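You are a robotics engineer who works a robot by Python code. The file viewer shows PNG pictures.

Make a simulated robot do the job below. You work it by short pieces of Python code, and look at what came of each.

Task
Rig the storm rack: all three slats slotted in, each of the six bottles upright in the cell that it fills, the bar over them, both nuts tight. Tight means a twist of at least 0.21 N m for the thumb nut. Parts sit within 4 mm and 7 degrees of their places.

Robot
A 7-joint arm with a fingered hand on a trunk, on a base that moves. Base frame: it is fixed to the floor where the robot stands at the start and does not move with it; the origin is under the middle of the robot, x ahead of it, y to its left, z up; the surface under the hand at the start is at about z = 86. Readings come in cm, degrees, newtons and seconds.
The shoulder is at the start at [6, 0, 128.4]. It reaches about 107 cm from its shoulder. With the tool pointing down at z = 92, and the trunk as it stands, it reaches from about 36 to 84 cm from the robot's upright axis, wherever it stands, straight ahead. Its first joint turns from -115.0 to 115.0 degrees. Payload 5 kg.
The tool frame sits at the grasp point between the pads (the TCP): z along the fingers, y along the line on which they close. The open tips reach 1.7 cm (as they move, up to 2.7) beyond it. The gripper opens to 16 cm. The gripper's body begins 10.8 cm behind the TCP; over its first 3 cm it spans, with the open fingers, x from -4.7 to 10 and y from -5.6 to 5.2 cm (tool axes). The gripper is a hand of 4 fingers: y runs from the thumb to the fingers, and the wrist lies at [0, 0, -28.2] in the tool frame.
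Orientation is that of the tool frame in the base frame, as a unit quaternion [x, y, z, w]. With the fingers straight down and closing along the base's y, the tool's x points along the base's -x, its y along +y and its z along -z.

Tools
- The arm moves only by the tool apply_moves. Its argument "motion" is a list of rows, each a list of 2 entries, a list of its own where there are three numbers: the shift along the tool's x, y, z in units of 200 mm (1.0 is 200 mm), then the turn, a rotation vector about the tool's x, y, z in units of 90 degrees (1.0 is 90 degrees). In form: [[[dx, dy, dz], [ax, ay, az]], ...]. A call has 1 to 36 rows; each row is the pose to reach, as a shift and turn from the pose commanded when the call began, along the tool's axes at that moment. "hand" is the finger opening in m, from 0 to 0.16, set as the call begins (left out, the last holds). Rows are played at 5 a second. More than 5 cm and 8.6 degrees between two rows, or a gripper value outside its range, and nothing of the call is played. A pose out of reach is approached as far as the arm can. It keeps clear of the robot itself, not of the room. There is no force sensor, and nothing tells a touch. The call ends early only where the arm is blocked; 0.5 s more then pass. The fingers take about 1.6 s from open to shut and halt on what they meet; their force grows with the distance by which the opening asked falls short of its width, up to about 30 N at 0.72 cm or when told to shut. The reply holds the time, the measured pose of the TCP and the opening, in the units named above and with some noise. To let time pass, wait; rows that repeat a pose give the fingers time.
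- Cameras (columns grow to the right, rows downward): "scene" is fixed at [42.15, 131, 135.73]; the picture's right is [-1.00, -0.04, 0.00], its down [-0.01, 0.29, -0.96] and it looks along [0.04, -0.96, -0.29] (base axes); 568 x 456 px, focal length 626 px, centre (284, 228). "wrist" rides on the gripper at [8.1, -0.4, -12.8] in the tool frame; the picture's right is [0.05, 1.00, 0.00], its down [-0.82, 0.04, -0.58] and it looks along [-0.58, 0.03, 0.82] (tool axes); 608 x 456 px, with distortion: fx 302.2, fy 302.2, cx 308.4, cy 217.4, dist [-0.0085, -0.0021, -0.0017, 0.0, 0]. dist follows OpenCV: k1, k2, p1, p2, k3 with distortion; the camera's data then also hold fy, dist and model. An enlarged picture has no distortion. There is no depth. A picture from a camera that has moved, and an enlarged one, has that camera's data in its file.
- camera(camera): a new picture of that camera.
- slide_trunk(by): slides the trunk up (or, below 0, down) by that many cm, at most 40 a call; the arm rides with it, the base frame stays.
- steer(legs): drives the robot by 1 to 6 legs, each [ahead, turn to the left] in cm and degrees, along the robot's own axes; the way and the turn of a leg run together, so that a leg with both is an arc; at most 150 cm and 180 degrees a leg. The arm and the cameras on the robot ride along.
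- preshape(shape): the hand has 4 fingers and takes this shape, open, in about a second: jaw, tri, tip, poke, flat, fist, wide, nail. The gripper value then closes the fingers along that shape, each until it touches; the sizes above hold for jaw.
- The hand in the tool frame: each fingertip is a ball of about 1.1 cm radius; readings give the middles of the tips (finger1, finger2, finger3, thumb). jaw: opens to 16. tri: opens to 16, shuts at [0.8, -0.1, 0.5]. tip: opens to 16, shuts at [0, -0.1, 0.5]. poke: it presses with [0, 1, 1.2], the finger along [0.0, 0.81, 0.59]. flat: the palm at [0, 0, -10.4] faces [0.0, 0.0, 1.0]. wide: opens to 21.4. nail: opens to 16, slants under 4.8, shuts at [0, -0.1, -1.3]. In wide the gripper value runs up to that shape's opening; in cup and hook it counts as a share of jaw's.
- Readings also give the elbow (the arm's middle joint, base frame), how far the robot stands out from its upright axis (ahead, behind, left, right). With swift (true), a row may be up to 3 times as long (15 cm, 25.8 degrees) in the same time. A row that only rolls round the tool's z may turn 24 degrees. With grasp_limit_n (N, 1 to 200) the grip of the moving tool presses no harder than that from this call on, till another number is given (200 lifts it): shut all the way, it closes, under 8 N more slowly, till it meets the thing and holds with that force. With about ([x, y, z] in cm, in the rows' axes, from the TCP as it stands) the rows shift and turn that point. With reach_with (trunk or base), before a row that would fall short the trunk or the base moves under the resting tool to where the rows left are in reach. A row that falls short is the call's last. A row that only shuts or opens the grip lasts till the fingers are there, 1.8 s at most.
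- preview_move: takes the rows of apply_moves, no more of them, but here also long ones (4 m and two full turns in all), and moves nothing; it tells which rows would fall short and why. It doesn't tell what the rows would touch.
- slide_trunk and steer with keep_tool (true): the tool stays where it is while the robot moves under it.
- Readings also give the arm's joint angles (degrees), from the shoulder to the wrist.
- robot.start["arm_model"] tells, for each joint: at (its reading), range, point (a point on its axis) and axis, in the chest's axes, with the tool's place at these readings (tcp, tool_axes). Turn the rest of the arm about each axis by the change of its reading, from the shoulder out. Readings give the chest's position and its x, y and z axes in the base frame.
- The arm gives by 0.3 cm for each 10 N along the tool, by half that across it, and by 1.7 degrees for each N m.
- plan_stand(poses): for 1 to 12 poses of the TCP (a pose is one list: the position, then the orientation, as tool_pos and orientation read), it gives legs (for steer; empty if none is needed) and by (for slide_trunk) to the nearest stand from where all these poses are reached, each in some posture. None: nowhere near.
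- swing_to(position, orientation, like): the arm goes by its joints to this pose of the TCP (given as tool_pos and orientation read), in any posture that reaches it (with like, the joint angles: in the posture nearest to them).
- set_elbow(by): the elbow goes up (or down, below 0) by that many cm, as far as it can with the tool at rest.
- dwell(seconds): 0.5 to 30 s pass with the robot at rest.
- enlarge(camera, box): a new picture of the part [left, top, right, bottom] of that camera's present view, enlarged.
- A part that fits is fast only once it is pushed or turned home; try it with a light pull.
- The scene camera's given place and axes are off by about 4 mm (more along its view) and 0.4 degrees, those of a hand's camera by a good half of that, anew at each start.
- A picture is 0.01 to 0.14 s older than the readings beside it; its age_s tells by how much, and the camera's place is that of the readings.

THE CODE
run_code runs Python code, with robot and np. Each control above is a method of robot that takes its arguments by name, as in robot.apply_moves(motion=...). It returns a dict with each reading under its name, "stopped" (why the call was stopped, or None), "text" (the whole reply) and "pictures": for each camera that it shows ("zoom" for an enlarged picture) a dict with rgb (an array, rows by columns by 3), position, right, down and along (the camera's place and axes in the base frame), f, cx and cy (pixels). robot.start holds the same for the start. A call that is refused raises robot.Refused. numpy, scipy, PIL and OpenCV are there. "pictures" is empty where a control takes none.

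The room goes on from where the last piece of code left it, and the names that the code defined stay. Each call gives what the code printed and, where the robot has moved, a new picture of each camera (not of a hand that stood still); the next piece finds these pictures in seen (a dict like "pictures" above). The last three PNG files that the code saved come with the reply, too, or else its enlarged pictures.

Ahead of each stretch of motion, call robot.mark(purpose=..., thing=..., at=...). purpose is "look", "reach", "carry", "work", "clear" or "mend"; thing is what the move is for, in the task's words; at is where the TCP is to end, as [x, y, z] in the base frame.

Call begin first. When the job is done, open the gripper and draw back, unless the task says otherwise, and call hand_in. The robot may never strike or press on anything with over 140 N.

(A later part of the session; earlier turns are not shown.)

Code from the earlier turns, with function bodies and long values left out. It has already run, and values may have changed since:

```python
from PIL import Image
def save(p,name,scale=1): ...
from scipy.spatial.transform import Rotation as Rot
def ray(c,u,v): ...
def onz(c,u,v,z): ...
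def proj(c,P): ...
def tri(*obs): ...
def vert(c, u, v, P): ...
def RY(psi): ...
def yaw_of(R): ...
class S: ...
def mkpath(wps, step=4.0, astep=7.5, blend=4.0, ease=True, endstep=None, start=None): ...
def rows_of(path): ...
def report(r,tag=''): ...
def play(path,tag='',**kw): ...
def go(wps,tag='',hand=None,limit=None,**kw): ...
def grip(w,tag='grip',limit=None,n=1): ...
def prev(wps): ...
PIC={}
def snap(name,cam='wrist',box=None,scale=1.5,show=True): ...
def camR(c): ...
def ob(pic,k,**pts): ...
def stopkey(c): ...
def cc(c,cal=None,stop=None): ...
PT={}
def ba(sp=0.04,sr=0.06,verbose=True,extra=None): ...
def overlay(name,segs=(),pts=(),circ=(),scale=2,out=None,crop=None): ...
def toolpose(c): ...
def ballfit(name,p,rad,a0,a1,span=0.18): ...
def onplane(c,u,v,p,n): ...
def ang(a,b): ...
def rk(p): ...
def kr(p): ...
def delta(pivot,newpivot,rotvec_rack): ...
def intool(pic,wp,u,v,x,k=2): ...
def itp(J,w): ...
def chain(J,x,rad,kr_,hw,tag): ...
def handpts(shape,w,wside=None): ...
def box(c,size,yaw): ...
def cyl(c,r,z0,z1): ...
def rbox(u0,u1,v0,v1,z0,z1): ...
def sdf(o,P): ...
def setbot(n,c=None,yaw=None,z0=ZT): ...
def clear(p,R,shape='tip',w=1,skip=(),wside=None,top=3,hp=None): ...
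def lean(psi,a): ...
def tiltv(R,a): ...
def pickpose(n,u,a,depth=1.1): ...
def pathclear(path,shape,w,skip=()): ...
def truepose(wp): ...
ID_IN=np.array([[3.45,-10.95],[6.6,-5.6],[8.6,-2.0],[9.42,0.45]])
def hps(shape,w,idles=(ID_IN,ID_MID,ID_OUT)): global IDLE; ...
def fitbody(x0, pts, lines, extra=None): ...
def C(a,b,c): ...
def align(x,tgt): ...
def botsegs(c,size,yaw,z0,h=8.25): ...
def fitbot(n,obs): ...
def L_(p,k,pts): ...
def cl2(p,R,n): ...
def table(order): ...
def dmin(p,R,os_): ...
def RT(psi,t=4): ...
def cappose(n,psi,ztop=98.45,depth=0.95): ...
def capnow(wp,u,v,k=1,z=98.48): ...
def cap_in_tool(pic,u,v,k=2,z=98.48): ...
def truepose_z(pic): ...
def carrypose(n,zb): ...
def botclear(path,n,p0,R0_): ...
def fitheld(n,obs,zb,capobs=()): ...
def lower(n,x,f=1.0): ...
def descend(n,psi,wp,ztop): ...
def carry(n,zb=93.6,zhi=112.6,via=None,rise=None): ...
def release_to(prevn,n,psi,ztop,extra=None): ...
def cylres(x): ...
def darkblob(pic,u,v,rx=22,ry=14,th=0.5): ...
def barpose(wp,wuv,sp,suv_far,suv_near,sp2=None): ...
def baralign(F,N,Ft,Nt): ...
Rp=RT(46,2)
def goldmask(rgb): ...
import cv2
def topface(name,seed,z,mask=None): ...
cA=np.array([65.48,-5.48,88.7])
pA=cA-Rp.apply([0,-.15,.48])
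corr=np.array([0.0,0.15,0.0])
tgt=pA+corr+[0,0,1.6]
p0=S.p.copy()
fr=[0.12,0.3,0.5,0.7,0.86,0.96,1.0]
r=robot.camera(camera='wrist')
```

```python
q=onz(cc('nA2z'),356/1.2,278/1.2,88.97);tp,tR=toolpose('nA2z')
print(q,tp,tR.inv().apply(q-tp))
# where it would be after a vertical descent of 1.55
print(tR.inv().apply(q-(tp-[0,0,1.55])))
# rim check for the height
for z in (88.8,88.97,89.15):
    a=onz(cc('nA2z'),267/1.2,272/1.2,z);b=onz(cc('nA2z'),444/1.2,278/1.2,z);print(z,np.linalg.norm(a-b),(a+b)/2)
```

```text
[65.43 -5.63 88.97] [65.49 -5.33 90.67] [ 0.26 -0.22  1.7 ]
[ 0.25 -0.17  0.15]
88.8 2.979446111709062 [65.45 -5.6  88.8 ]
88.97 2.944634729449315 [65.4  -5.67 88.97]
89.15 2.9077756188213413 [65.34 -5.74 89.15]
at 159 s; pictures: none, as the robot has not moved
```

```python
p0=S.p.copy();dx=Rp.apply([0.25,0,0]);dx[2]=0
tgt=p0+dx+[0,0,-1.45]
play([(p0+dx*0.8+[0,0,-0.6],Rp),(p0+dx+[0,0,-1.2],Rp),(tgt,Rp)],'downA')
snap('nA3z','wrist',box=[250,120,370,240],scale=1.2)
snap('nA3s','scene',box=[185,230,230,266],scale=1.2)
print(toolpose('nA3z')[0],S.p)
```

```text
downA t 160.2 stop None pos [65.12, -5.44, 89.3] err [-0.09 -0.02 -0.03] rot err [ 0.03 -0.09  0.05] yaw 46.1 w 4.13 
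   J [23.2, 59.2, 24.6, 88.9, -43.8, 46.9, -132.8] tips [[3.06, 12.35, -1.35], [0.04, 3.11, 0.64], [-2.97, 12.4, -1.45], [0.03, -3.24, 0.39]]
[65.33 -5.46 89.28] [65.21 -5.42 89.33]
at 160 s; pictures: scene, wrist, nA3z.png, nA3s.png
```

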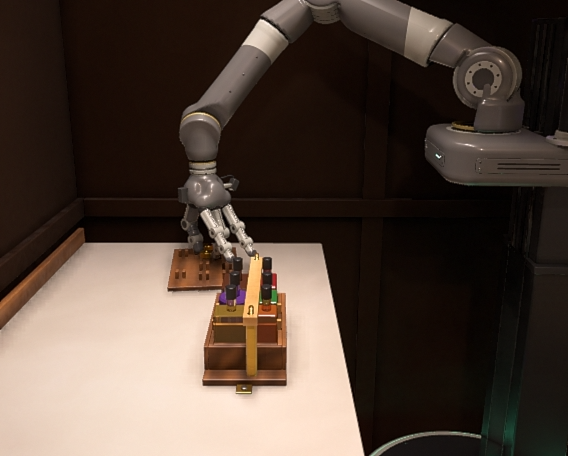

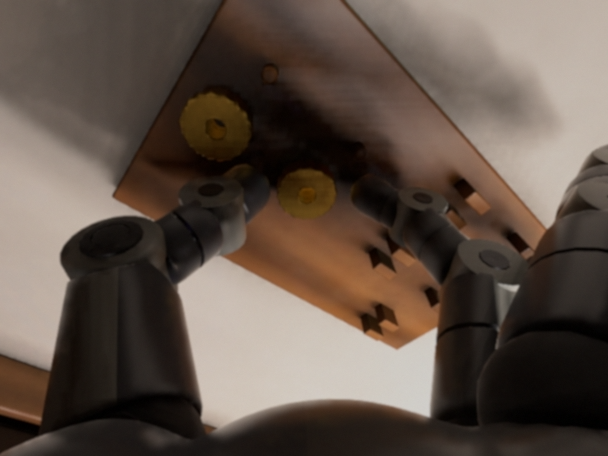

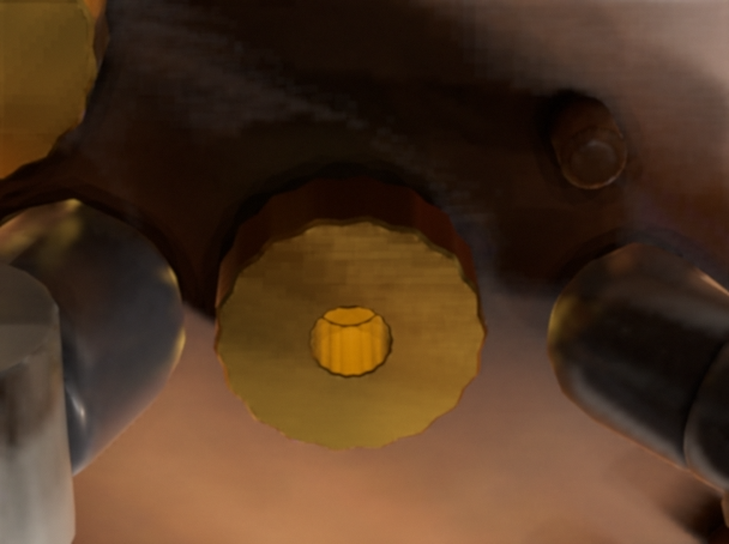

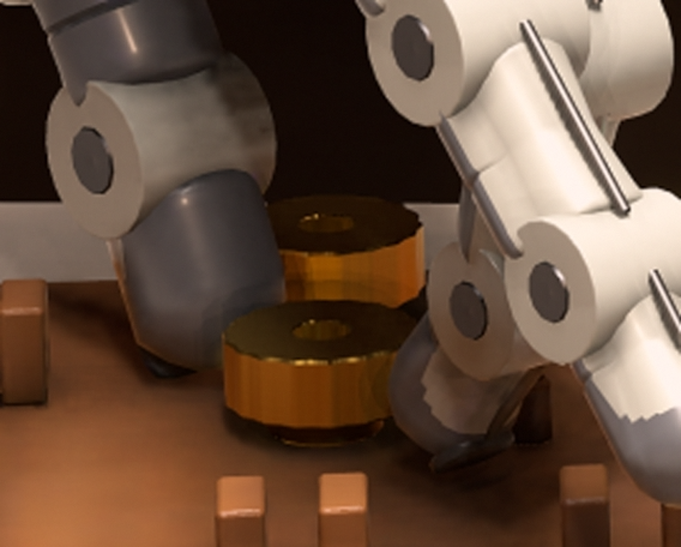

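```python
q=onz(cc('nA3z'),351/1.2,342/1.2,88.97);tp,tR=toolpose('nA3z')
print(q,tp,tR.inv().apply(q-tp))
for z in (88.8,88.97,89.15):
    a=onz(cc('nA3z'),216/1.2,335/1.2,z);b=onz(cc('nA3z'),486/1.2,343/1.2,z);print(z,np.linalg.norm(a-b),tR.inv().apply((a+b)/2-tp))
print(proj(cc('nA3z'),[tp+tR.apply([0.04,3.11,0.64]),tp+tR.apply([0.03,-3.24,0.39]),tp+tR.apply([0.04,3.11-1.1,0.64]),tp+tR.apply([0.03,-3.24+1.15,0.39])])*1.2)
```

```text
[65.51 -5.56 88.97] [65.33 -5.46 89.28] [-0.06 -0.21  0.3 ]
88.8 3.0189741233290306 [-0.12 -0.2   0.47]
88.97 2.979947806646877 [-0.02 -0.21  0.3 ]
89.15 2.9386258242775494 [ 0.09 -0.21  0.12]
[[646.31 333.13]
 [ 76.51 318.  ]
 [549.21 328.46]
 [181.38 323.02]]
at 160 s; pictures: none, as the robot has not moved
```

```python
grip(0,'closeA',limit=18)
snap('nA4z','wrist',box=[250,120,370,240],scale=1.2)
snap('nA4s','scene',box=[185,230,230,266],scale=1.2)
print(toolpose('nA4z')[0],S.p)
```

```text
closeA t 161.7 stop None pos [65.2, -5.52, 89.17] err [-0.01 -0.1  -0.16] rot err [ 0.03 -0.09  0.05] yaw 46.1 w 2.64 
   J [23.2, 59.2, 24.5, 88.9, -43.8, 46.9, -132.7] tips [[3.03, 11.25, -0.56], [-0.02, 2.04, 0.49], [-3.08, 11.3, -0.6], [-0.01, -2.49, 0.28]]
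[65.28 -5.49 89.18] [65.21 -5.42 89.33]
at 162 s; pictures: scene, wrist, nA4z.png, nA4s.png
```

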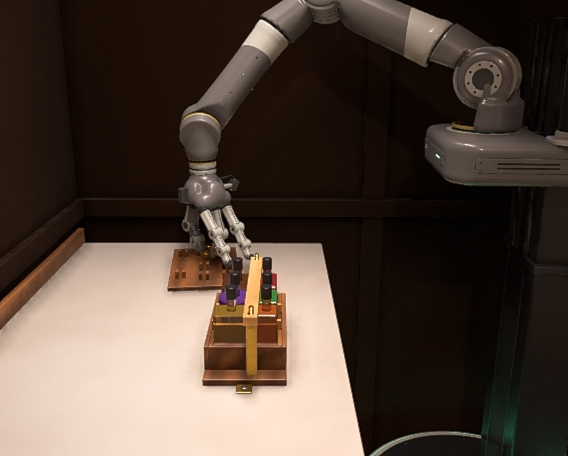

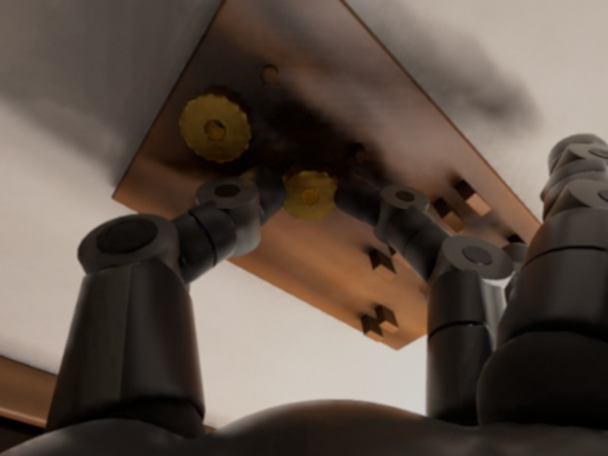

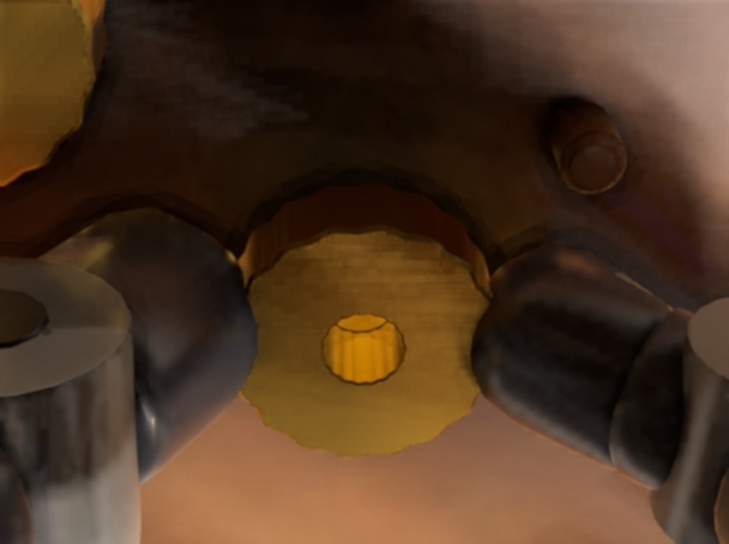

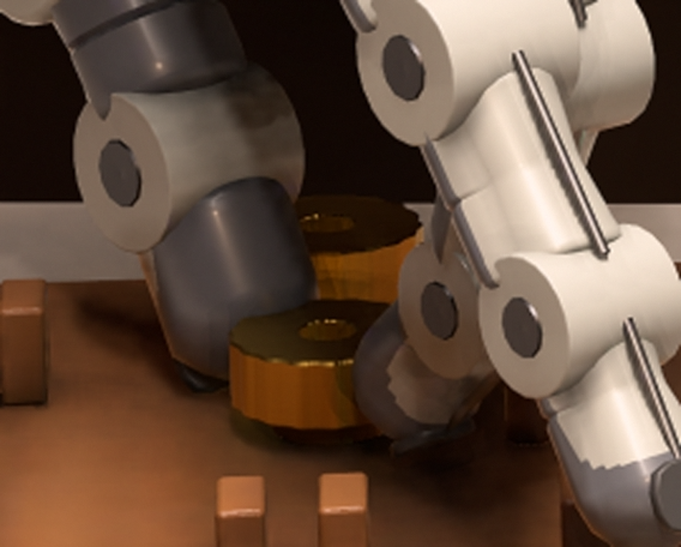

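```python
NT=np.array([-0.05,-0.08,0.22])   # centre of the nut's top face, in the tool frame
def nutpose(xy,ztop,psi,t=2,nt=None):
    R=RT(psi,t);nt=NT if nt is None else nt
    return np.array([xy[0],xy[1],ztop])-R.apply(nt),R
pF=PT['postF']
hov=nutpose(pF[:2],pF[2]+1.75+1.3+0.2,120)
p0=S.p.copy()
lift=[(p0+[0,0,0.5],Rp),(p0+[0,0,1.3],Rp)]
rest=mkpath([(p0+[0,0,6],RT(48,2)),(np.array([57,11,103.0]),RT(92,2)),(hov[0]+[0,-1.5,0.9],RT(117,2)),hov],start=lift[-1],blend=4)
path=lift+rest
hN=hps('tip',2.64)
print(len(path),[clear(p,R,hp=hN,top=1,skip=('nutA','stand'))[0] for p,R in path])
r=robot.preview_move(motion=rows_of(path));print(r['text'])
```

```text
15 [(0.84, 'pegs', 'F2tip'), (1.16, 'pegs', 'F2nail'), (2.51, 'nutB', 'Tnail'), (5.47, 'nutB', 'Tnail'), (6.73, 'holders', 'F2nail'), (7.61, 'holders', 'F2nail'), (8.86, 'holders', 'Tnail'), (10.27, 'bar', 'F3tip'), (9.32, 'bar', 'F3tip'), (8.79, 'bar', 'F3tip'), (8.47, 'bar', 'F3tip'), (6.16, 'bar', 'F2nail'), (4.25, 'postF', 'Tnail'), (2.93, 'postF', 'Tnail'), (2.32, 'postF', 'F2nail')]
every row is in reach
fingertips at the last pose, as now bent (base frame): [[43.0, 14.6, 102.6], [49.4, 21.8, 101.3], [40.0, 19.8, 102.7], [53.4, 24.1, 101.4]]
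at 162 s; pictures: scene, wrist
```

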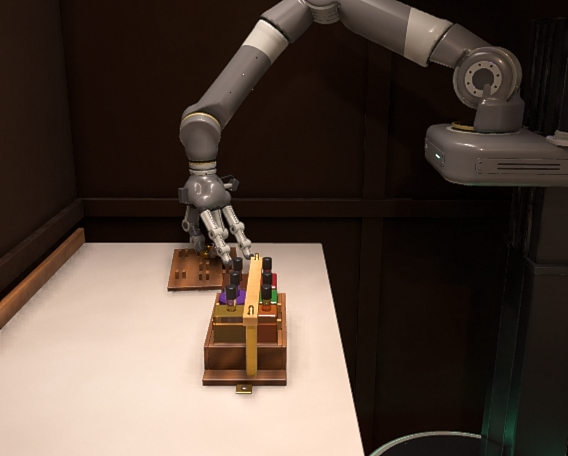

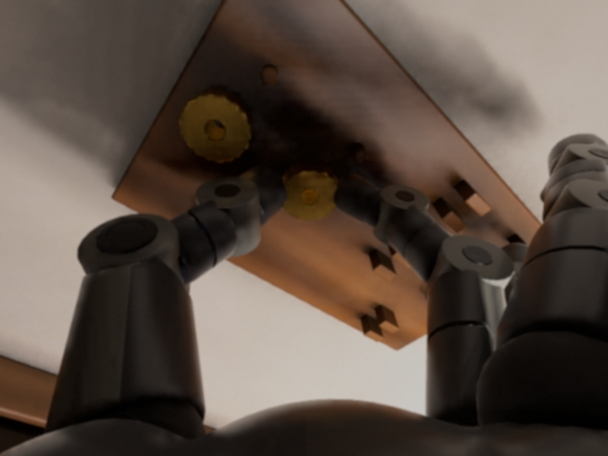

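```python
robot.mark(purpose='carry',thing='thumb nut',at=[float(x) for x in nutpose(pF[:2],pF[2]+1.75,120)[0]])
play(path,'carryA')
snap('pF0z','wrist',box=[250,120,370,240],scale=1.2)
snap('pF0s','scene',box=[235,225,280,270],scale=1.4)
print(toolpose('pF0z')[0],S.p);print(S.last['text'])
```

```text
carryA t 165.2 stop None pos [51.19, 22.78, 101.73] err [-0.07 -0.09 -0.22] rot err [ 0.34  0.1  -0.16] yaw 119.8 w 2.64 
   J [8.4, 42.9, 44.4, 109.2, -54.7, 55.1, -166.3] tips [[2.98, 9.54, 0.36], [-0.02, 2.04, 0.49], [-2.93, 9.5, 0.47], [-0.01, -2.49, 0.28]]
[ 51.38  22.82 101.64] [ 51.26  22.87 101.95]
time: 165.2
tool_pos: [51.19, 22.78, 101.73]
orientation: [0.865, -0.501, -0.011, 0.013]
width: 2.64
shape: tip
fingertips: [[2.98, 9.54, 0.36], [-0.02, 2.04, 0.49], [-2.93, 9.5, 0.47], [-0.01, -2.49, 0.28]]
joint angles: [8.4, 42.9, 44.4, 109.2, -54.7, 55.1, -166.3]
elbow: [34.57, -1.42, 154.88]
joints allow a turn about the tool's z of: [360.0, -10.0]
trunk travel left (down, up): [-89.3, 9.7]
robot x, y, heading: [0.16, 0.19, 0.0]
stands out: [59.0, 30.2, 34.5, 34.5]
chest position: [-0.04, -0.08, 128.76]
chest axes: [[1.0, 0.0, -0.0004], [0.0, 1.0, -0.0001], [0.0004, 0.0001, 1.0]]
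at 165 s; pictures: scene, wrist, pF0z.png, pF0s.png
```

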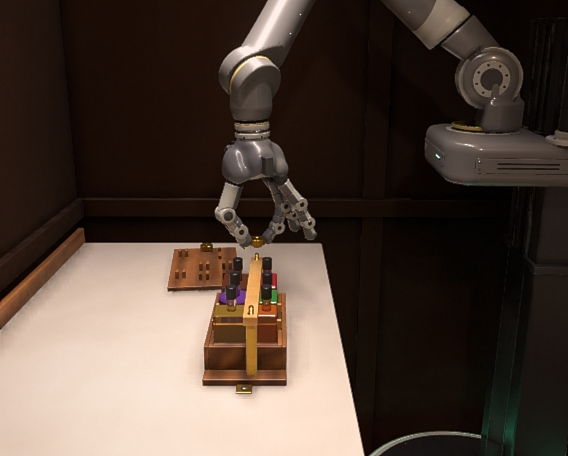

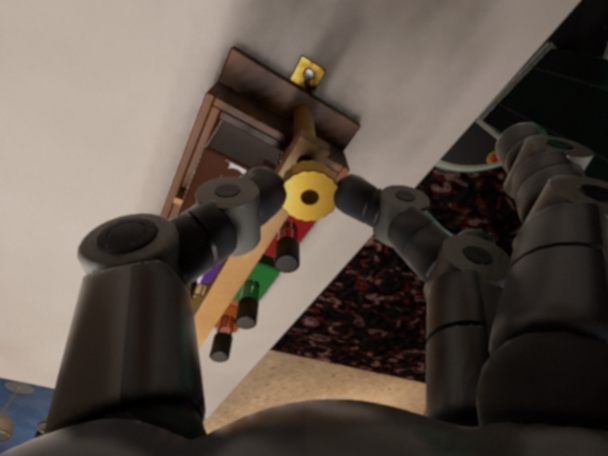

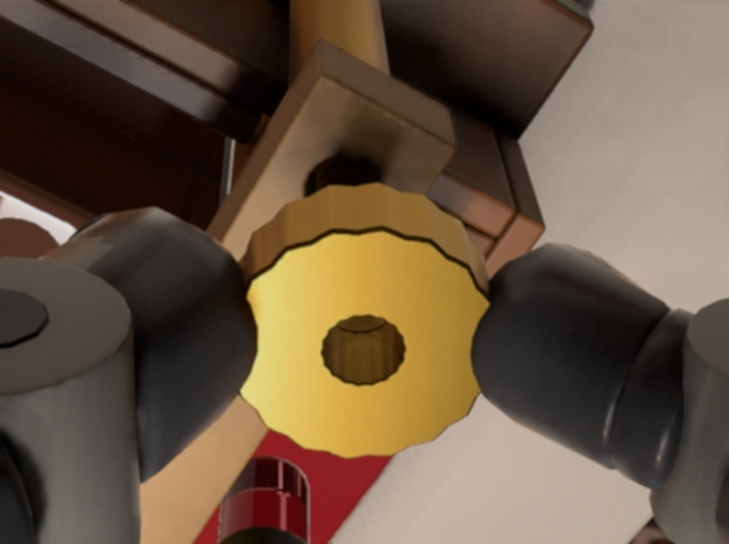

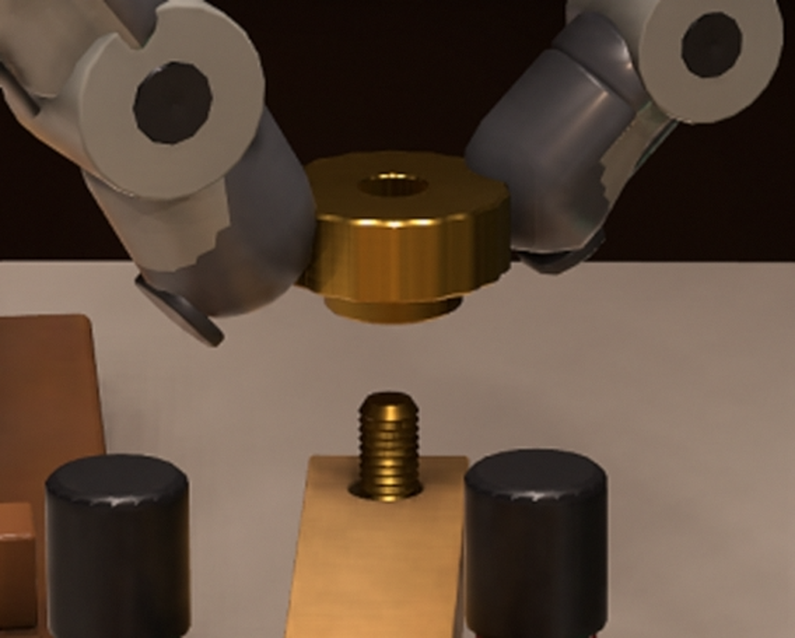

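```python
snap('pF0m','wrist',box=[190,35,390,185],show=False)
C=cc('pF0m');im=Image.fromarray(PIC['pF0m']['rgb']).resize((1216,912),Image.LANCZOS)
from PIL import ImageDraw
d=ImageDraw.Draw(im)
for k,v in PT.items():
    u=proj(C,v)[0]*2
    if 0<u[0]<1216 and 0<u[1]<912:
        d.ellipse([u[0]-3,u[1]-3,u[0]+3,u[1]+3],outline=(0,255,0));d.text((u[0]+5,u[1]-5),k,fill=(0,255,0));print(k,np.round(v,2),u)
for z in (97.27,96.2):
    u=proj(C,[pF[0],pF[1],z])[0]*2;d.ellipse([u[0]-3,u[1]-3,u[0]+3,u[1]+3],outline=(255,0,0));print(z,u)
im.save('ov.png')
```

```text
farL [58.55 24.56 91.25] [115.5  355.74]
farR [46.   23.98 91.19] [979.05 822.75]
inFR [47.34 25.3  91.11] [847.28 846.14]
postF [51.3  22.95 98.48] [723.35 824.02]
97.27 [719.09 769.37]
96.2 [715.68 725.56]
at 165 s; pictures: ov.png
```

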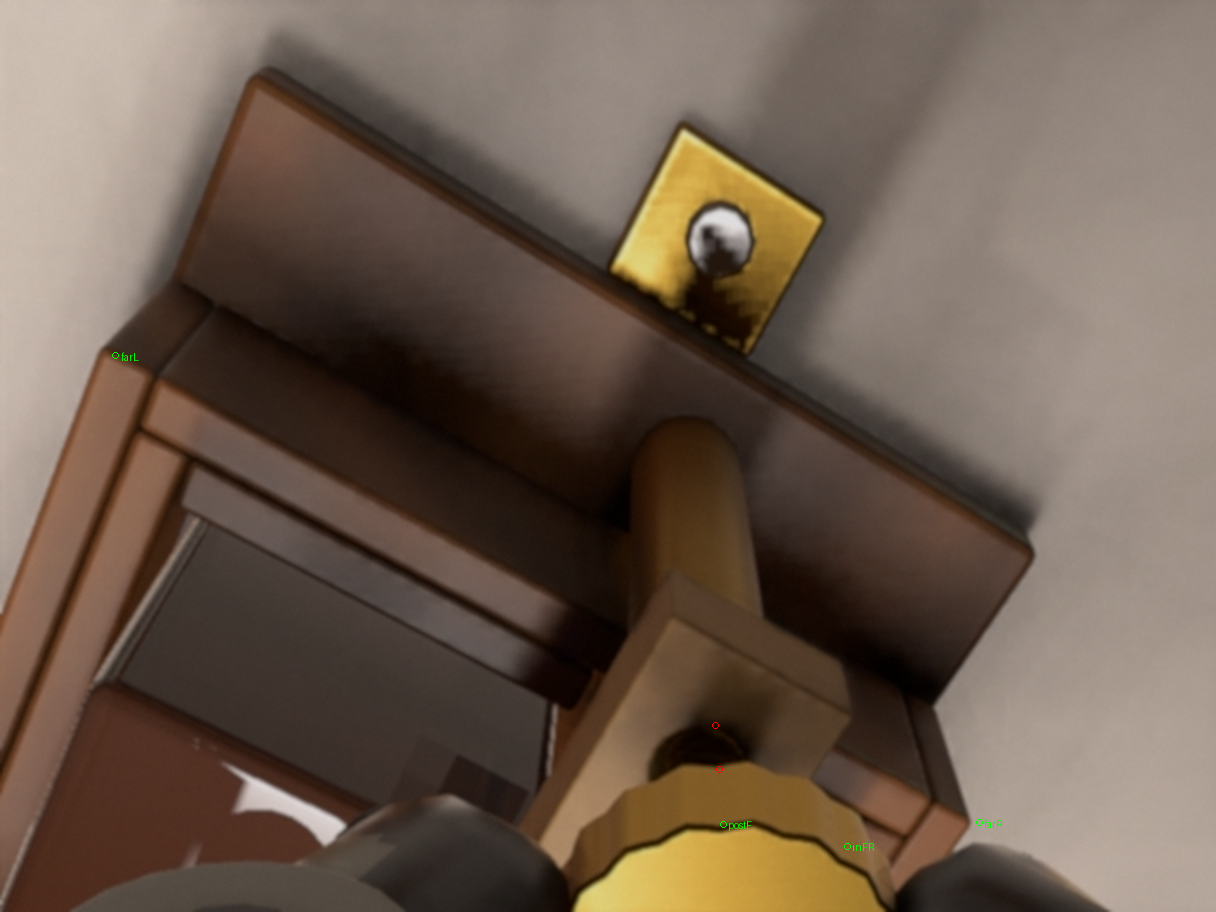

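```python
from scipy.optimize import least_squares
def fixcam(name,obs,k=2,w=0.1):
    # translation of the camera that best fits known points; obs: {key or xyz: (u,v)}
    C=cc(name)
    def f(t):
        D=dict(C);D['position']=np.array(C['position'])+t
        e=[(proj(D,PT[n] if isinstance(n,str) else n)[0]-np.array(uv)/k)/1.5 for n,uv in obs]
        return np.concatenate(e+[t/w])
    s=least_squares(f,np.zeros(3));return s.x,s.fun
def shifted(name,t):
    C=cc(name);C['position']=np.array(C['position'])+t;return C
t,res=fixcam('pF0m',[('farL',(104,353)),('farR',(968,823))]);print(t,res.round(1))
Cw=shifted('pF0z',t);Cs=cc('pF0s')
nut,e=tri((Cw,363.5/1.2,350/1.2),(Cs,393.5/1.4,185/1.4));print('nut top',nut,e)
print('post top seen',vert(Cs,389/1.4,398/1.4,pF[:2]) if False else onplane(Cs,389/1.4,398/1.4,pF,[0,1,0]),pF)
print('nut on post plane',onplane(Cs,393.5/1.4,185/1.4,pF,[0,1,0]),'collar bottom',onplane(Cs,393.5/1.4,305/1.4,pF,[0,1,0]))
tp,tR=toolpose('pF0z');tp=tp+t;print(tp,tR.inv().apply(nut-tp))
```

```text
[-0.12 -0.06  0.  ] [-0.   0.4  0.6 -0.4 -1.2 -0.6  0. ]
nut top [ 51.22  22.89 101.4 ] [0.03, 0.03]
post top seen [51.27 22.95 98.54] [51.3  22.95 98.48]
nut on post plane [ 51.18  22.95 101.42] collar bottom [51.2  22.95 99.8 ]
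[ 51.26  22.76 101.64] [-0.13 -0.04  0.24]
at 165 s; pictures: none, as the robot has not moved
```

```python
p0=S.p.copy();dxy=np.array([0.07,0.06,0]);R_=S.R
play([(p0+dxy+[0,0,-0.6],R_),(p0+dxy+[0,0,-1.1],R_),(p0+dxy+[0,0,-1.45],R_)],'setA')
snap('pF1z','wrist',box=[250,120,370,240],scale=1.2)
snap('pF1s','scene',box=[235,225,280,270],scale=1.4)
print(toolpose('pF1z')[0],S.p)
```

```text
setA t 166.0 stop None pos [51.36, 22.9, 100.28] err [ 0.03 -0.03 -0.22] rot err [ 0.34  0.1  -0.26] yaw 119.7 w 2.64 
   J [7.5, 44.4, 43.3, 109.0, -55.6, 53.6, -164.9] tips [[2.98, 9.54, 0.36], [-0.02, 2.04, 0.49], [-2.93, 9.5, 0.47], [-0.01, -2.49, 0.28]]
[ 51.5   22.93 100.34] [ 51.33  22.93 100.5 ]
at 166 s; pictures: scene, wrist, pF1z.png, pF1s.png
```

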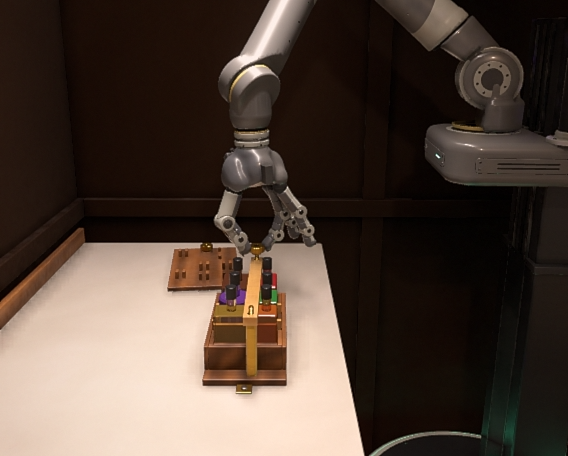

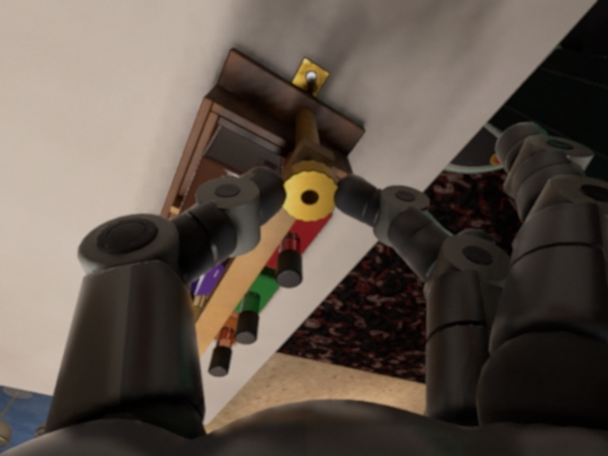

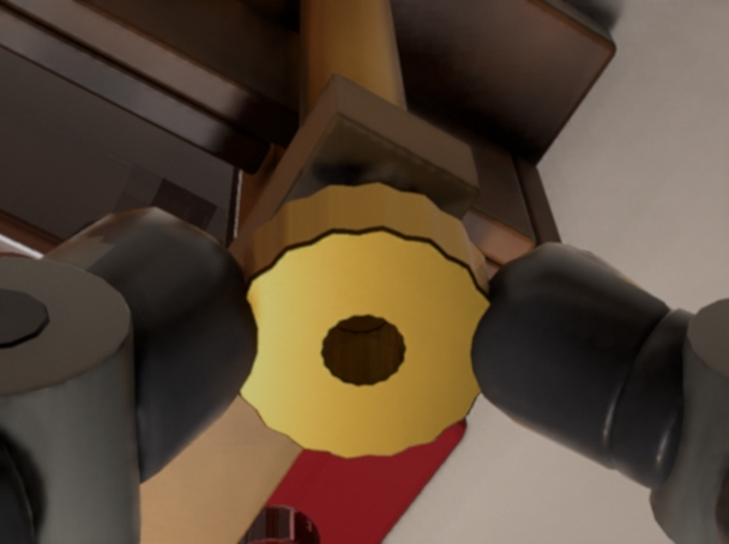

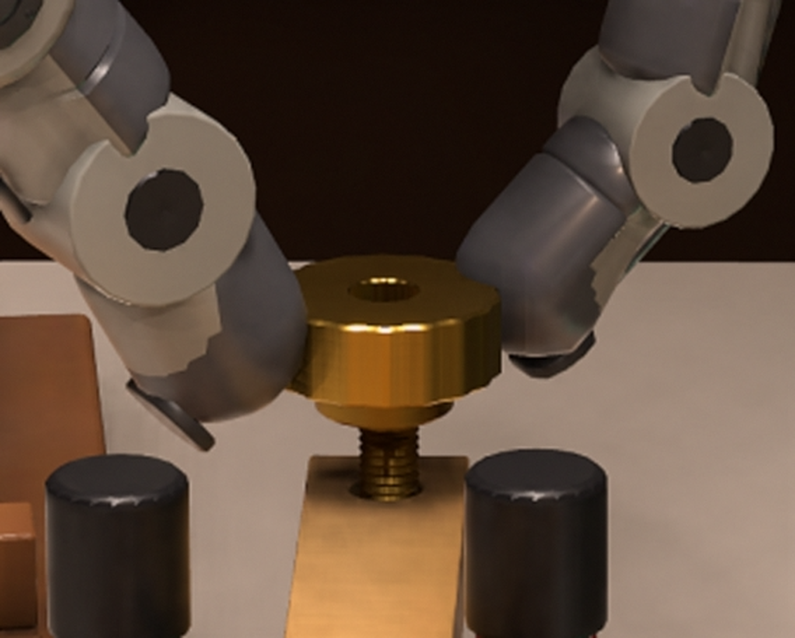

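```python
p0=S.p.copy();R_=S.R
play([(p0+[-0.05,0,-0.25],R_)],'pressA')
snap('pF2z','wrist',box=[250,120,370,240],scale=1.2)
snap('pF2s','scene',box=[235,225,280,270],scale=1.4)
print(toolpose('pF2z')[0],S.p)
```

```text
pressA t 166.5 stop None pos [51.34, 22.86, 100.03] err [ 0.06 -0.07 -0.22] rot err [ 0.34  0.1  -0.26] yaw 119.7 w 2.64 
   J [7.5, 44.6, 43.1, 109.1, -55.7, 53.4, -164.8] tips [[2.98, 9.54, 0.36], [-0.02, 2.04, 0.49], [-2.93, 9.5, 0.47], [-0.01, -2.49, 0.28]]
[ 51.41  22.87 100.11] [ 51.28  22.93 100.25]
at 167 s; pictures: scene, wrist, pF2z.png, pF2s.png
```

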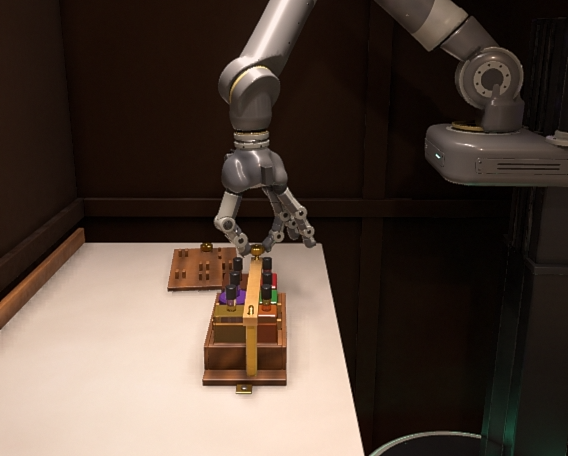

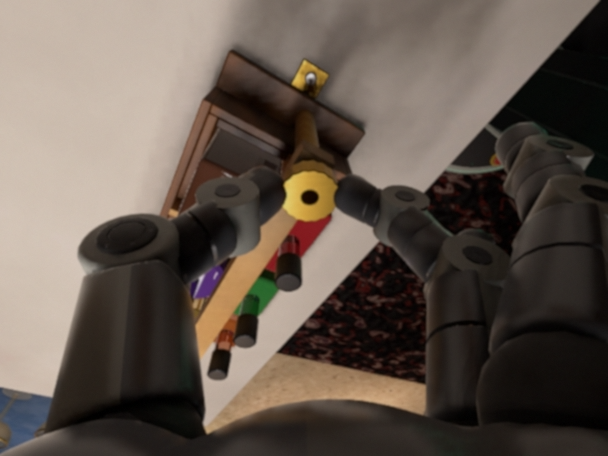

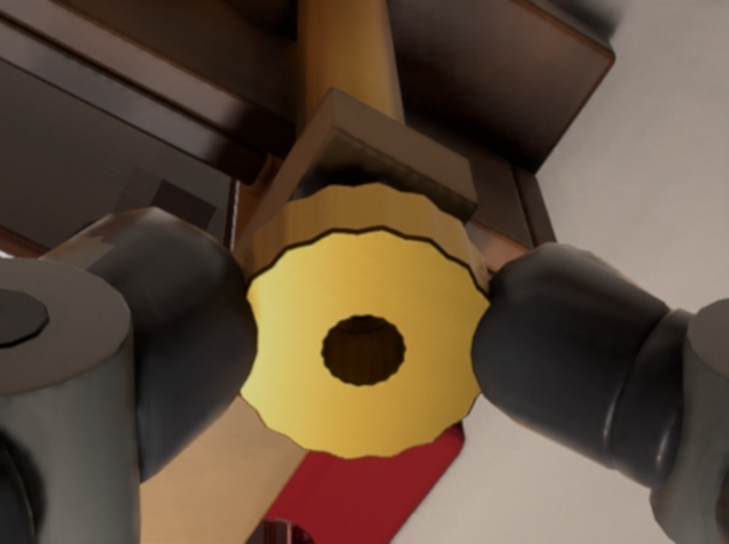

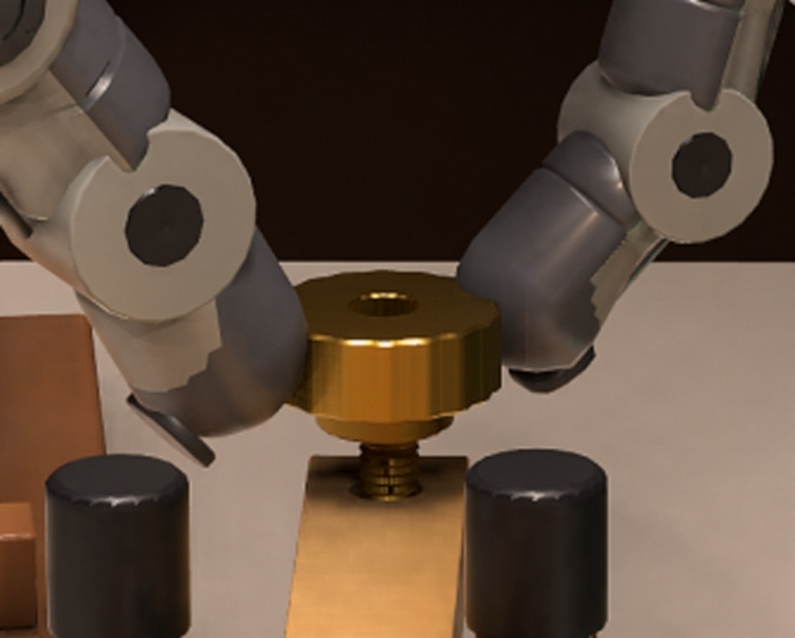

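```python
p0=S.p.copy();R_=S.R
play([(p0+[-0.03,0,-0.3],R_)],'pressA')
snap('pF3z','wrist',box=[250,120,370,240],scale=1.2)
snap('pF3s','scene',box=[235,225,280,270],scale=1.4)
print(toolpose('pF3z')[0],S.p)
```

```text
pressA t 167.2 stop None pos [51.2, 22.82, 99.78] err [-0.05 -0.11 -0.17] rot err [ 0.24  0.16 -0.16] yaw 119.8 w 2.64 
   J [7.3, 44.8, 42.9, 109.1, -55.9, 53.1, -164.4] tips [[2.98, 9.54, 0.36], [-0.02, 2.04, 0.49], [-2.93, 9.5, 0.47], [-0.01, -2.49, 0.28]]
[51.34 22.9  99.86] [51.25 22.93 99.95]
at 167 s; pictures: scene, wrist, pF3z.png, pF3s.png
```

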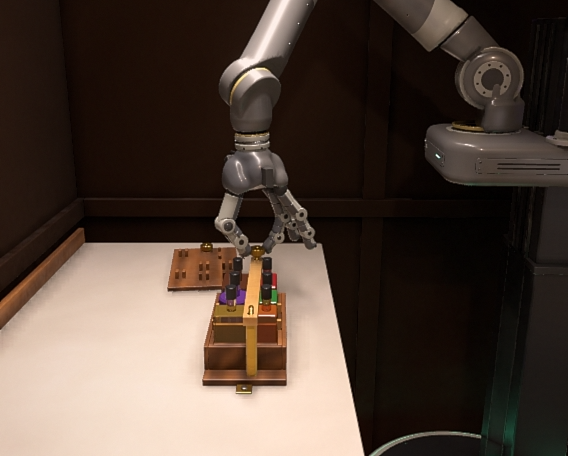

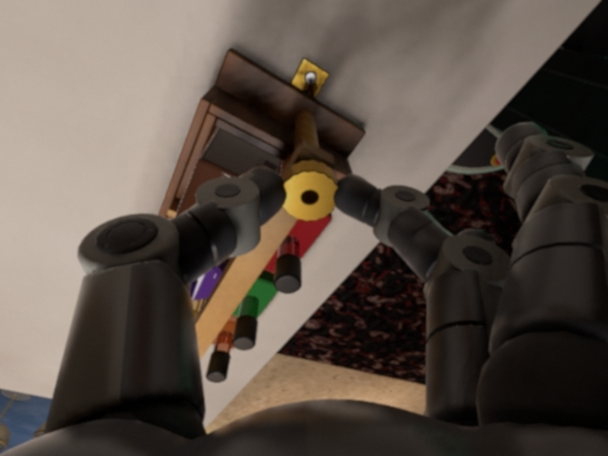

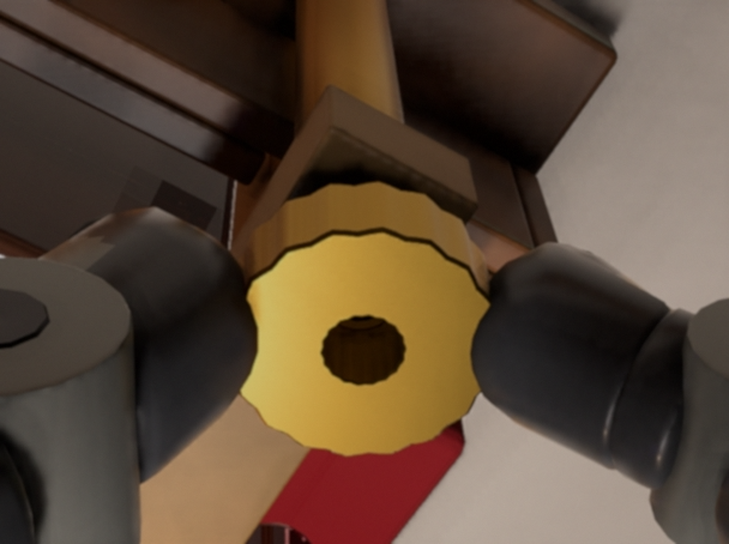

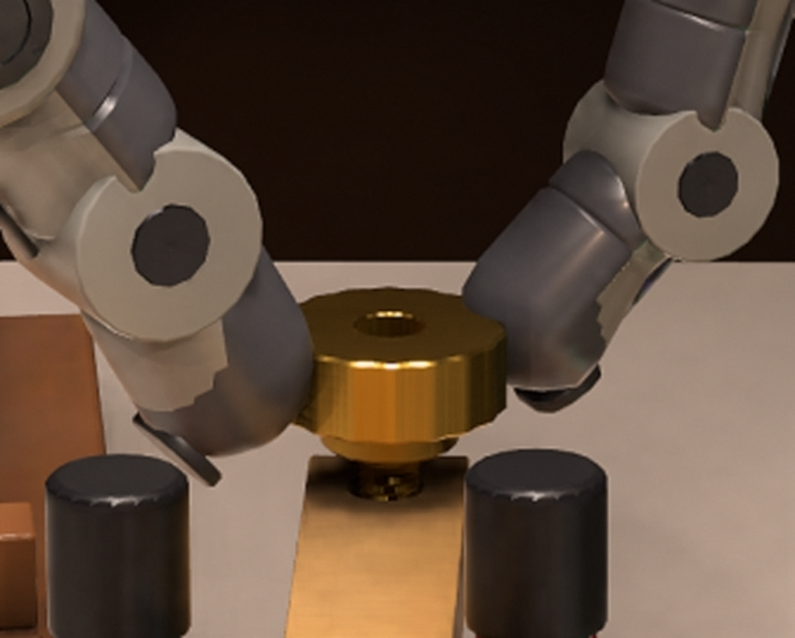

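```python
tp,tR=toolpose('pF3z');C=cc('pF3z')
for zt in (0.2,0.28,0.35):
    q=onplane(C,363.5/1.2,350/1.2,tp+tR.apply([0,0,zt]),tR.apply([0,0,1]));print(zt,tR.inv().apply(q-tp))
NT=np.array([-0.1,-0.05,0.26])
axF=S.p+S.R.apply(NT);print('commanded nut top',axF)
hIN=hps('tip',2.64,idles=(ID_IN,))
for psi in range(120,-230,-20):
    p,R=nutpose(pF[:2],99.48-0.3*(120-psi)/360,psi)
    print(psi,clear(p,R,hp=hIN,top=3,skip=('nutA','postF')))
path=[nutpose(axF[:2],axF[2]-0.3*(120-psi)/360,psi) for psi in np.arange(100,-230,-20)]
print(robot.preview_move(motion=rows_of(path))['text'])
```

```text
0.2 [-0.09 -0.07  0.2 ]
0.28 [-0.14 -0.07  0.28]
0.35 [-0.18 -0.07  0.35]
commanded nut top [51.23 23.03 99.69]
120 [(0.85, 'bar', 'F2nail'), (2.45, 'coffee', 'Tk'), (3.65, 'cherry', 'Tnail')]
100 [(1.17, 'bar', 'F2nail'), (3.09, 'coffee', 'Tnail'), (3.43, 'cherry', 'F2nail')]
80 [(1.13, 'bar', 'F2nail'), (2.86, 'cherry', 'F2nail'), (3.76, 'coffee', 'Tnail')]
60 [(0.77, 'bar', 'F2nail'), (2.31, 'cherry', 'F2k'), (3.35, 'coffee', 'F2nail')]
40 [(0.44, 'bar', 'F2nail'), (1.09, 'cherry', 'F2k'), (2.3, 'mint', 'F3tip')]
20 [(0.41, 'bar', 'F2nail'), (0.94, 'cherry', 'F2'), (1.91, 'mint', 'F3nail')]
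0 [(0.4, 'bar', 'F2nail'), (0.92, 'coffee', 'F3tip'), (1.03, 'cherry', 'F2k')]
-20 [(0.38, 'bar', 'F2nail'), (1.34, 'coffee', 'F2'), (1.99, 'violet', 'F1nail')]
-40 [(0.37, 'bar', 'F2nail'), (0.85, 'coffee', 'F1tip'), (2.41, 'violet', 'F1tip')]
-60 [(0.7, 'bar', 'F2nail'), (1.69, 'coffee', 'F1'), (3.21, 'cherry', 'F2nail')]
-80 [(1.06, 'bar', 'F2nail'), (2.84, 'coffee', 'F2nail'), (3.26, 'cherry', 'Tnail')]
-100 [(1.02, 'bar', 'F2nail'), (2.61, 'cherry', 'Tnail'), (3.41, 'coffee', 'F2nail')]
-120 [(0.67, 'bar', 'F2nail'), (2.04, 'cherry', 'Tk'), (3.32, 'coffee', 'Tnail')]
-140 [(0.36, 'bar', 'Tnail'), (1.11, 'cherry', 'Tk'), (2.68, 'coffee', 'Tnail')]
-160 [(0.32, 'bar', 'Tnail'), (1.26, 'cherry', 'T'), (2.19, 'coffee', 'Tnail')]
-180 [(0.3, 'bar', 'Tnail'), (1.21, 'cherry', 'Tk'), (1.57, 'coffee', 'Tk')]
-200 [(0.29, 'bar', 'Tnail'), (1.64, 'coffee', 'T'), (2.28, 'cherry', 'Tnail')]
-220 [(0.48, 'bar', 'Tnail'), (1.45, 'coffee', 'Tk'), (2.83, 'cherry', 'Tnail')]
would fall short: row 10, 11, 12, 13, 14, 15, 16, 17 (row 10: joint 7 at its end (1 is at the shoulder); short by 0.2 cm and 141.0 degrees; another posture of the arm reaches the last pose; with reach_with the robot looks for a place from which the rows are in reach)
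fingertips at the last pose, as now bent (base frame): [[47.5, 13.7, 99.4], [49.9, 21.3, 99.0], [42.9, 17.5, 99.3], [52.9, 24.8, 99.1]]
at 167 s; pictures: scene, wrist
```

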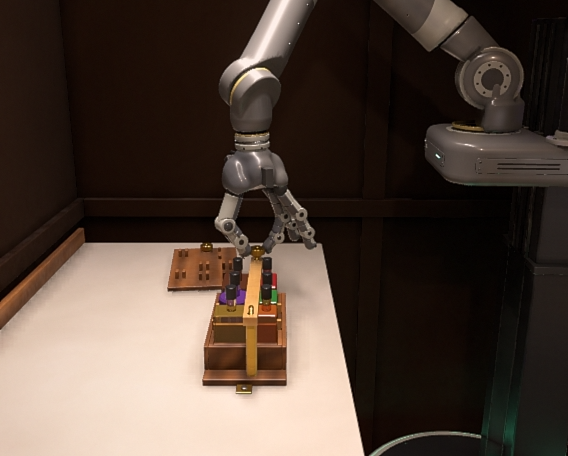

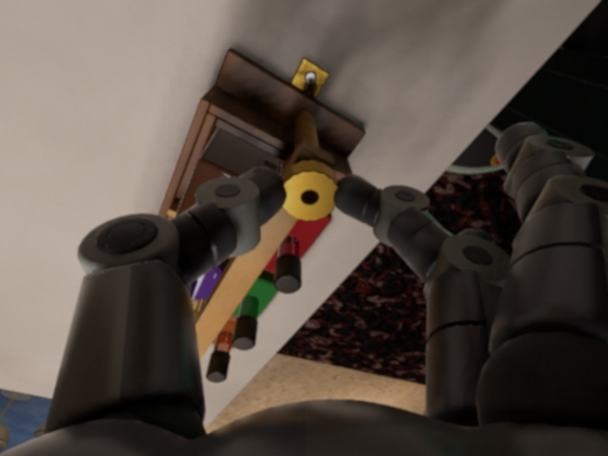

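```python
def turn(dpsis,dzs,tag='turn',nt=None,axis=None,**kw):
    # turn about the vertical through the nut; dpsis: cumulative yaw changes (deg, negative = clockwise), dzs: cumulative height changes
    nt=NT if nt is None else nt
    ax=S.p+S.R.apply(nt) if axis is None else axis
    rows=[];k=S.R.inv().apply([0,0,1.0])
    for a,dz in zip(dpsis,dzs):
        Rz=Rot.from_euler('z',a,degrees=True);R=Rz*S.R;p=ax+Rz.apply(S.p-ax)+[0,0,dz]
        rows.append([list(map(float,S.R.inv().apply(p-S.p)/20)),list(map(float,k*a/90))])
    if kw.get('hand') is not None: kw['hand']=kw['hand']/100
    r=robot.apply_moves(motion=rows,**kw)
    S.p,S.R=p,R;report(r,tag)
    if r['stopped']: print(r['text'])
    return r
NT=np.array([-0.1,-0.06,0.26])
robot.mark(purpose='work',thing='thumb nut',at=[float(x) for x in S.p-[0,0,0.3]])
A=-np.array([10,28,50,72,94,116,138,158,173,180.])
try:
    turn(A,A/360*0.3-0.03,'turn1')
except robot.Refused as e:
    print('refused',e)
snap('pF4z','wrist',box=[250,120,370,240],scale=1.2)
snap('pF4s','scene',box=[235,225,280,270],scale=1.4)
print(toolpose('pF4z')[0],S.p)
```

```text
turn1 t 169.4 stop None pos [51.23, 23.06, 99.52] err [-0.01 -0.09 -0.25] rot err [-0.13  0.04 -0.  ] yaw -60.0 w 2.64 
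   J [-22.1, 34.4, 5.8, 112.7, -15.5, 36.3, -7.2] tips [[2.98, 9.54, 0.36], [-0.02, 2.04, 0.49], [-2.93, 9.5, 0.47], [-0.01, -2.49, 0.28]]
[51.35 23.18 99.68] [51.24 23.15 99.77]
at 169 s; pictures: scene, wrist, pF4z.png, pF4s.png
```

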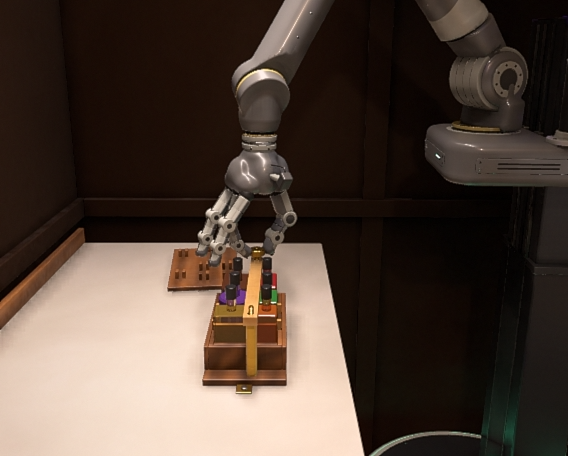

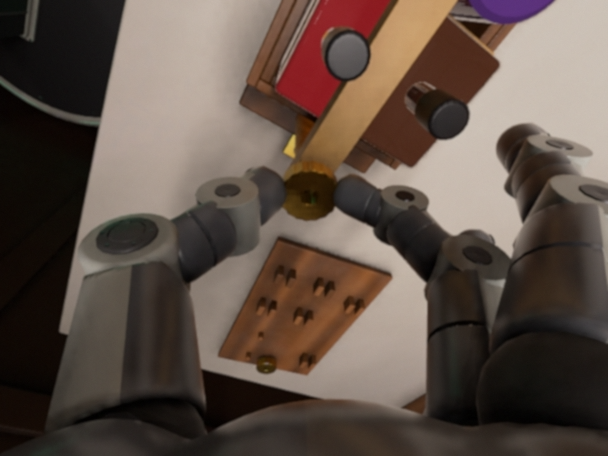

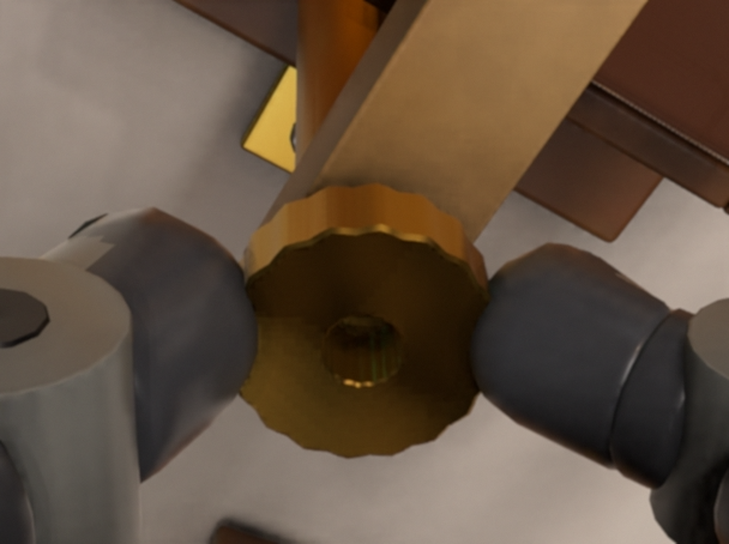

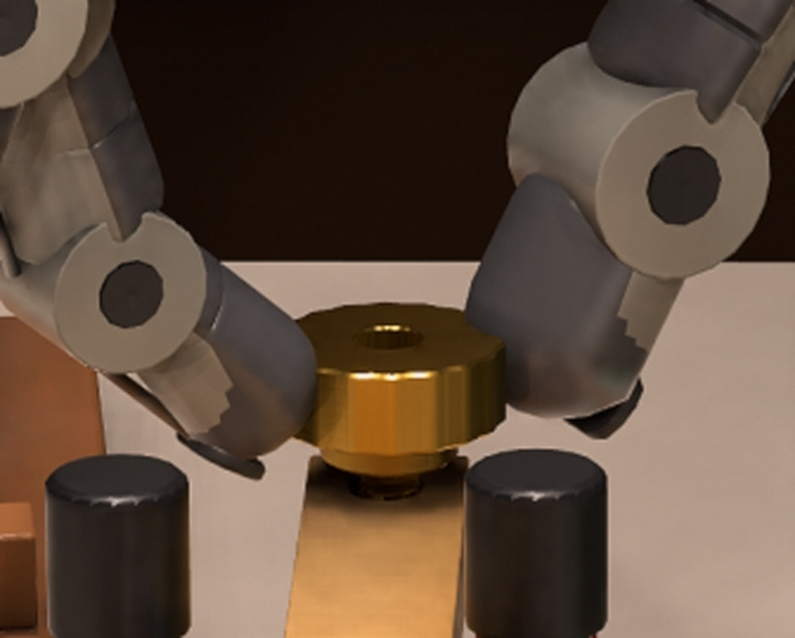

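```python
print(S.last['text'].split('joints allow')[1].split('\n')[0])
A=-np.array([10,28,50,72,94,116,136,151,158.])
turn(A,A/158*0.24,'turn2')
snap('pF5z','wrist',box=[250,120,370,240],scale=1.2)
snap('pF5s','scene',box=[235,225,280,270],scale=1.4)
print(toolpose('pF5z')[0],S.p);print(S.last['text'].split('joints allow')[1].split('\n')[0])
```

```text
a turn about the tool's z of: [270.0, -200.0]
turn2 t 171.6 stop None pos [51.21, 22.91, 99.47] err [-0.08 -0.03 -0.06] rot err [ 0.03 -0.1  -0.17] yaw 141.8 w 2.64 
   J [-55.5, 41.9, -35.3, 109.3, 21.6, 48.5, 115.6] tips [[2.98, 9.54, 0.36], [-0.02, 2.04, 0.49], [-2.93, 9.5, 0.47], [-0.01, -2.49, 0.28]]
[51.51 22.84 99.48] [51.29 22.94 99.53]
 a turn about the tool's z of: [110.0, -350.0]
at 172 s; pictures: scene, wrist, pF5z.png, pF5s.png
```

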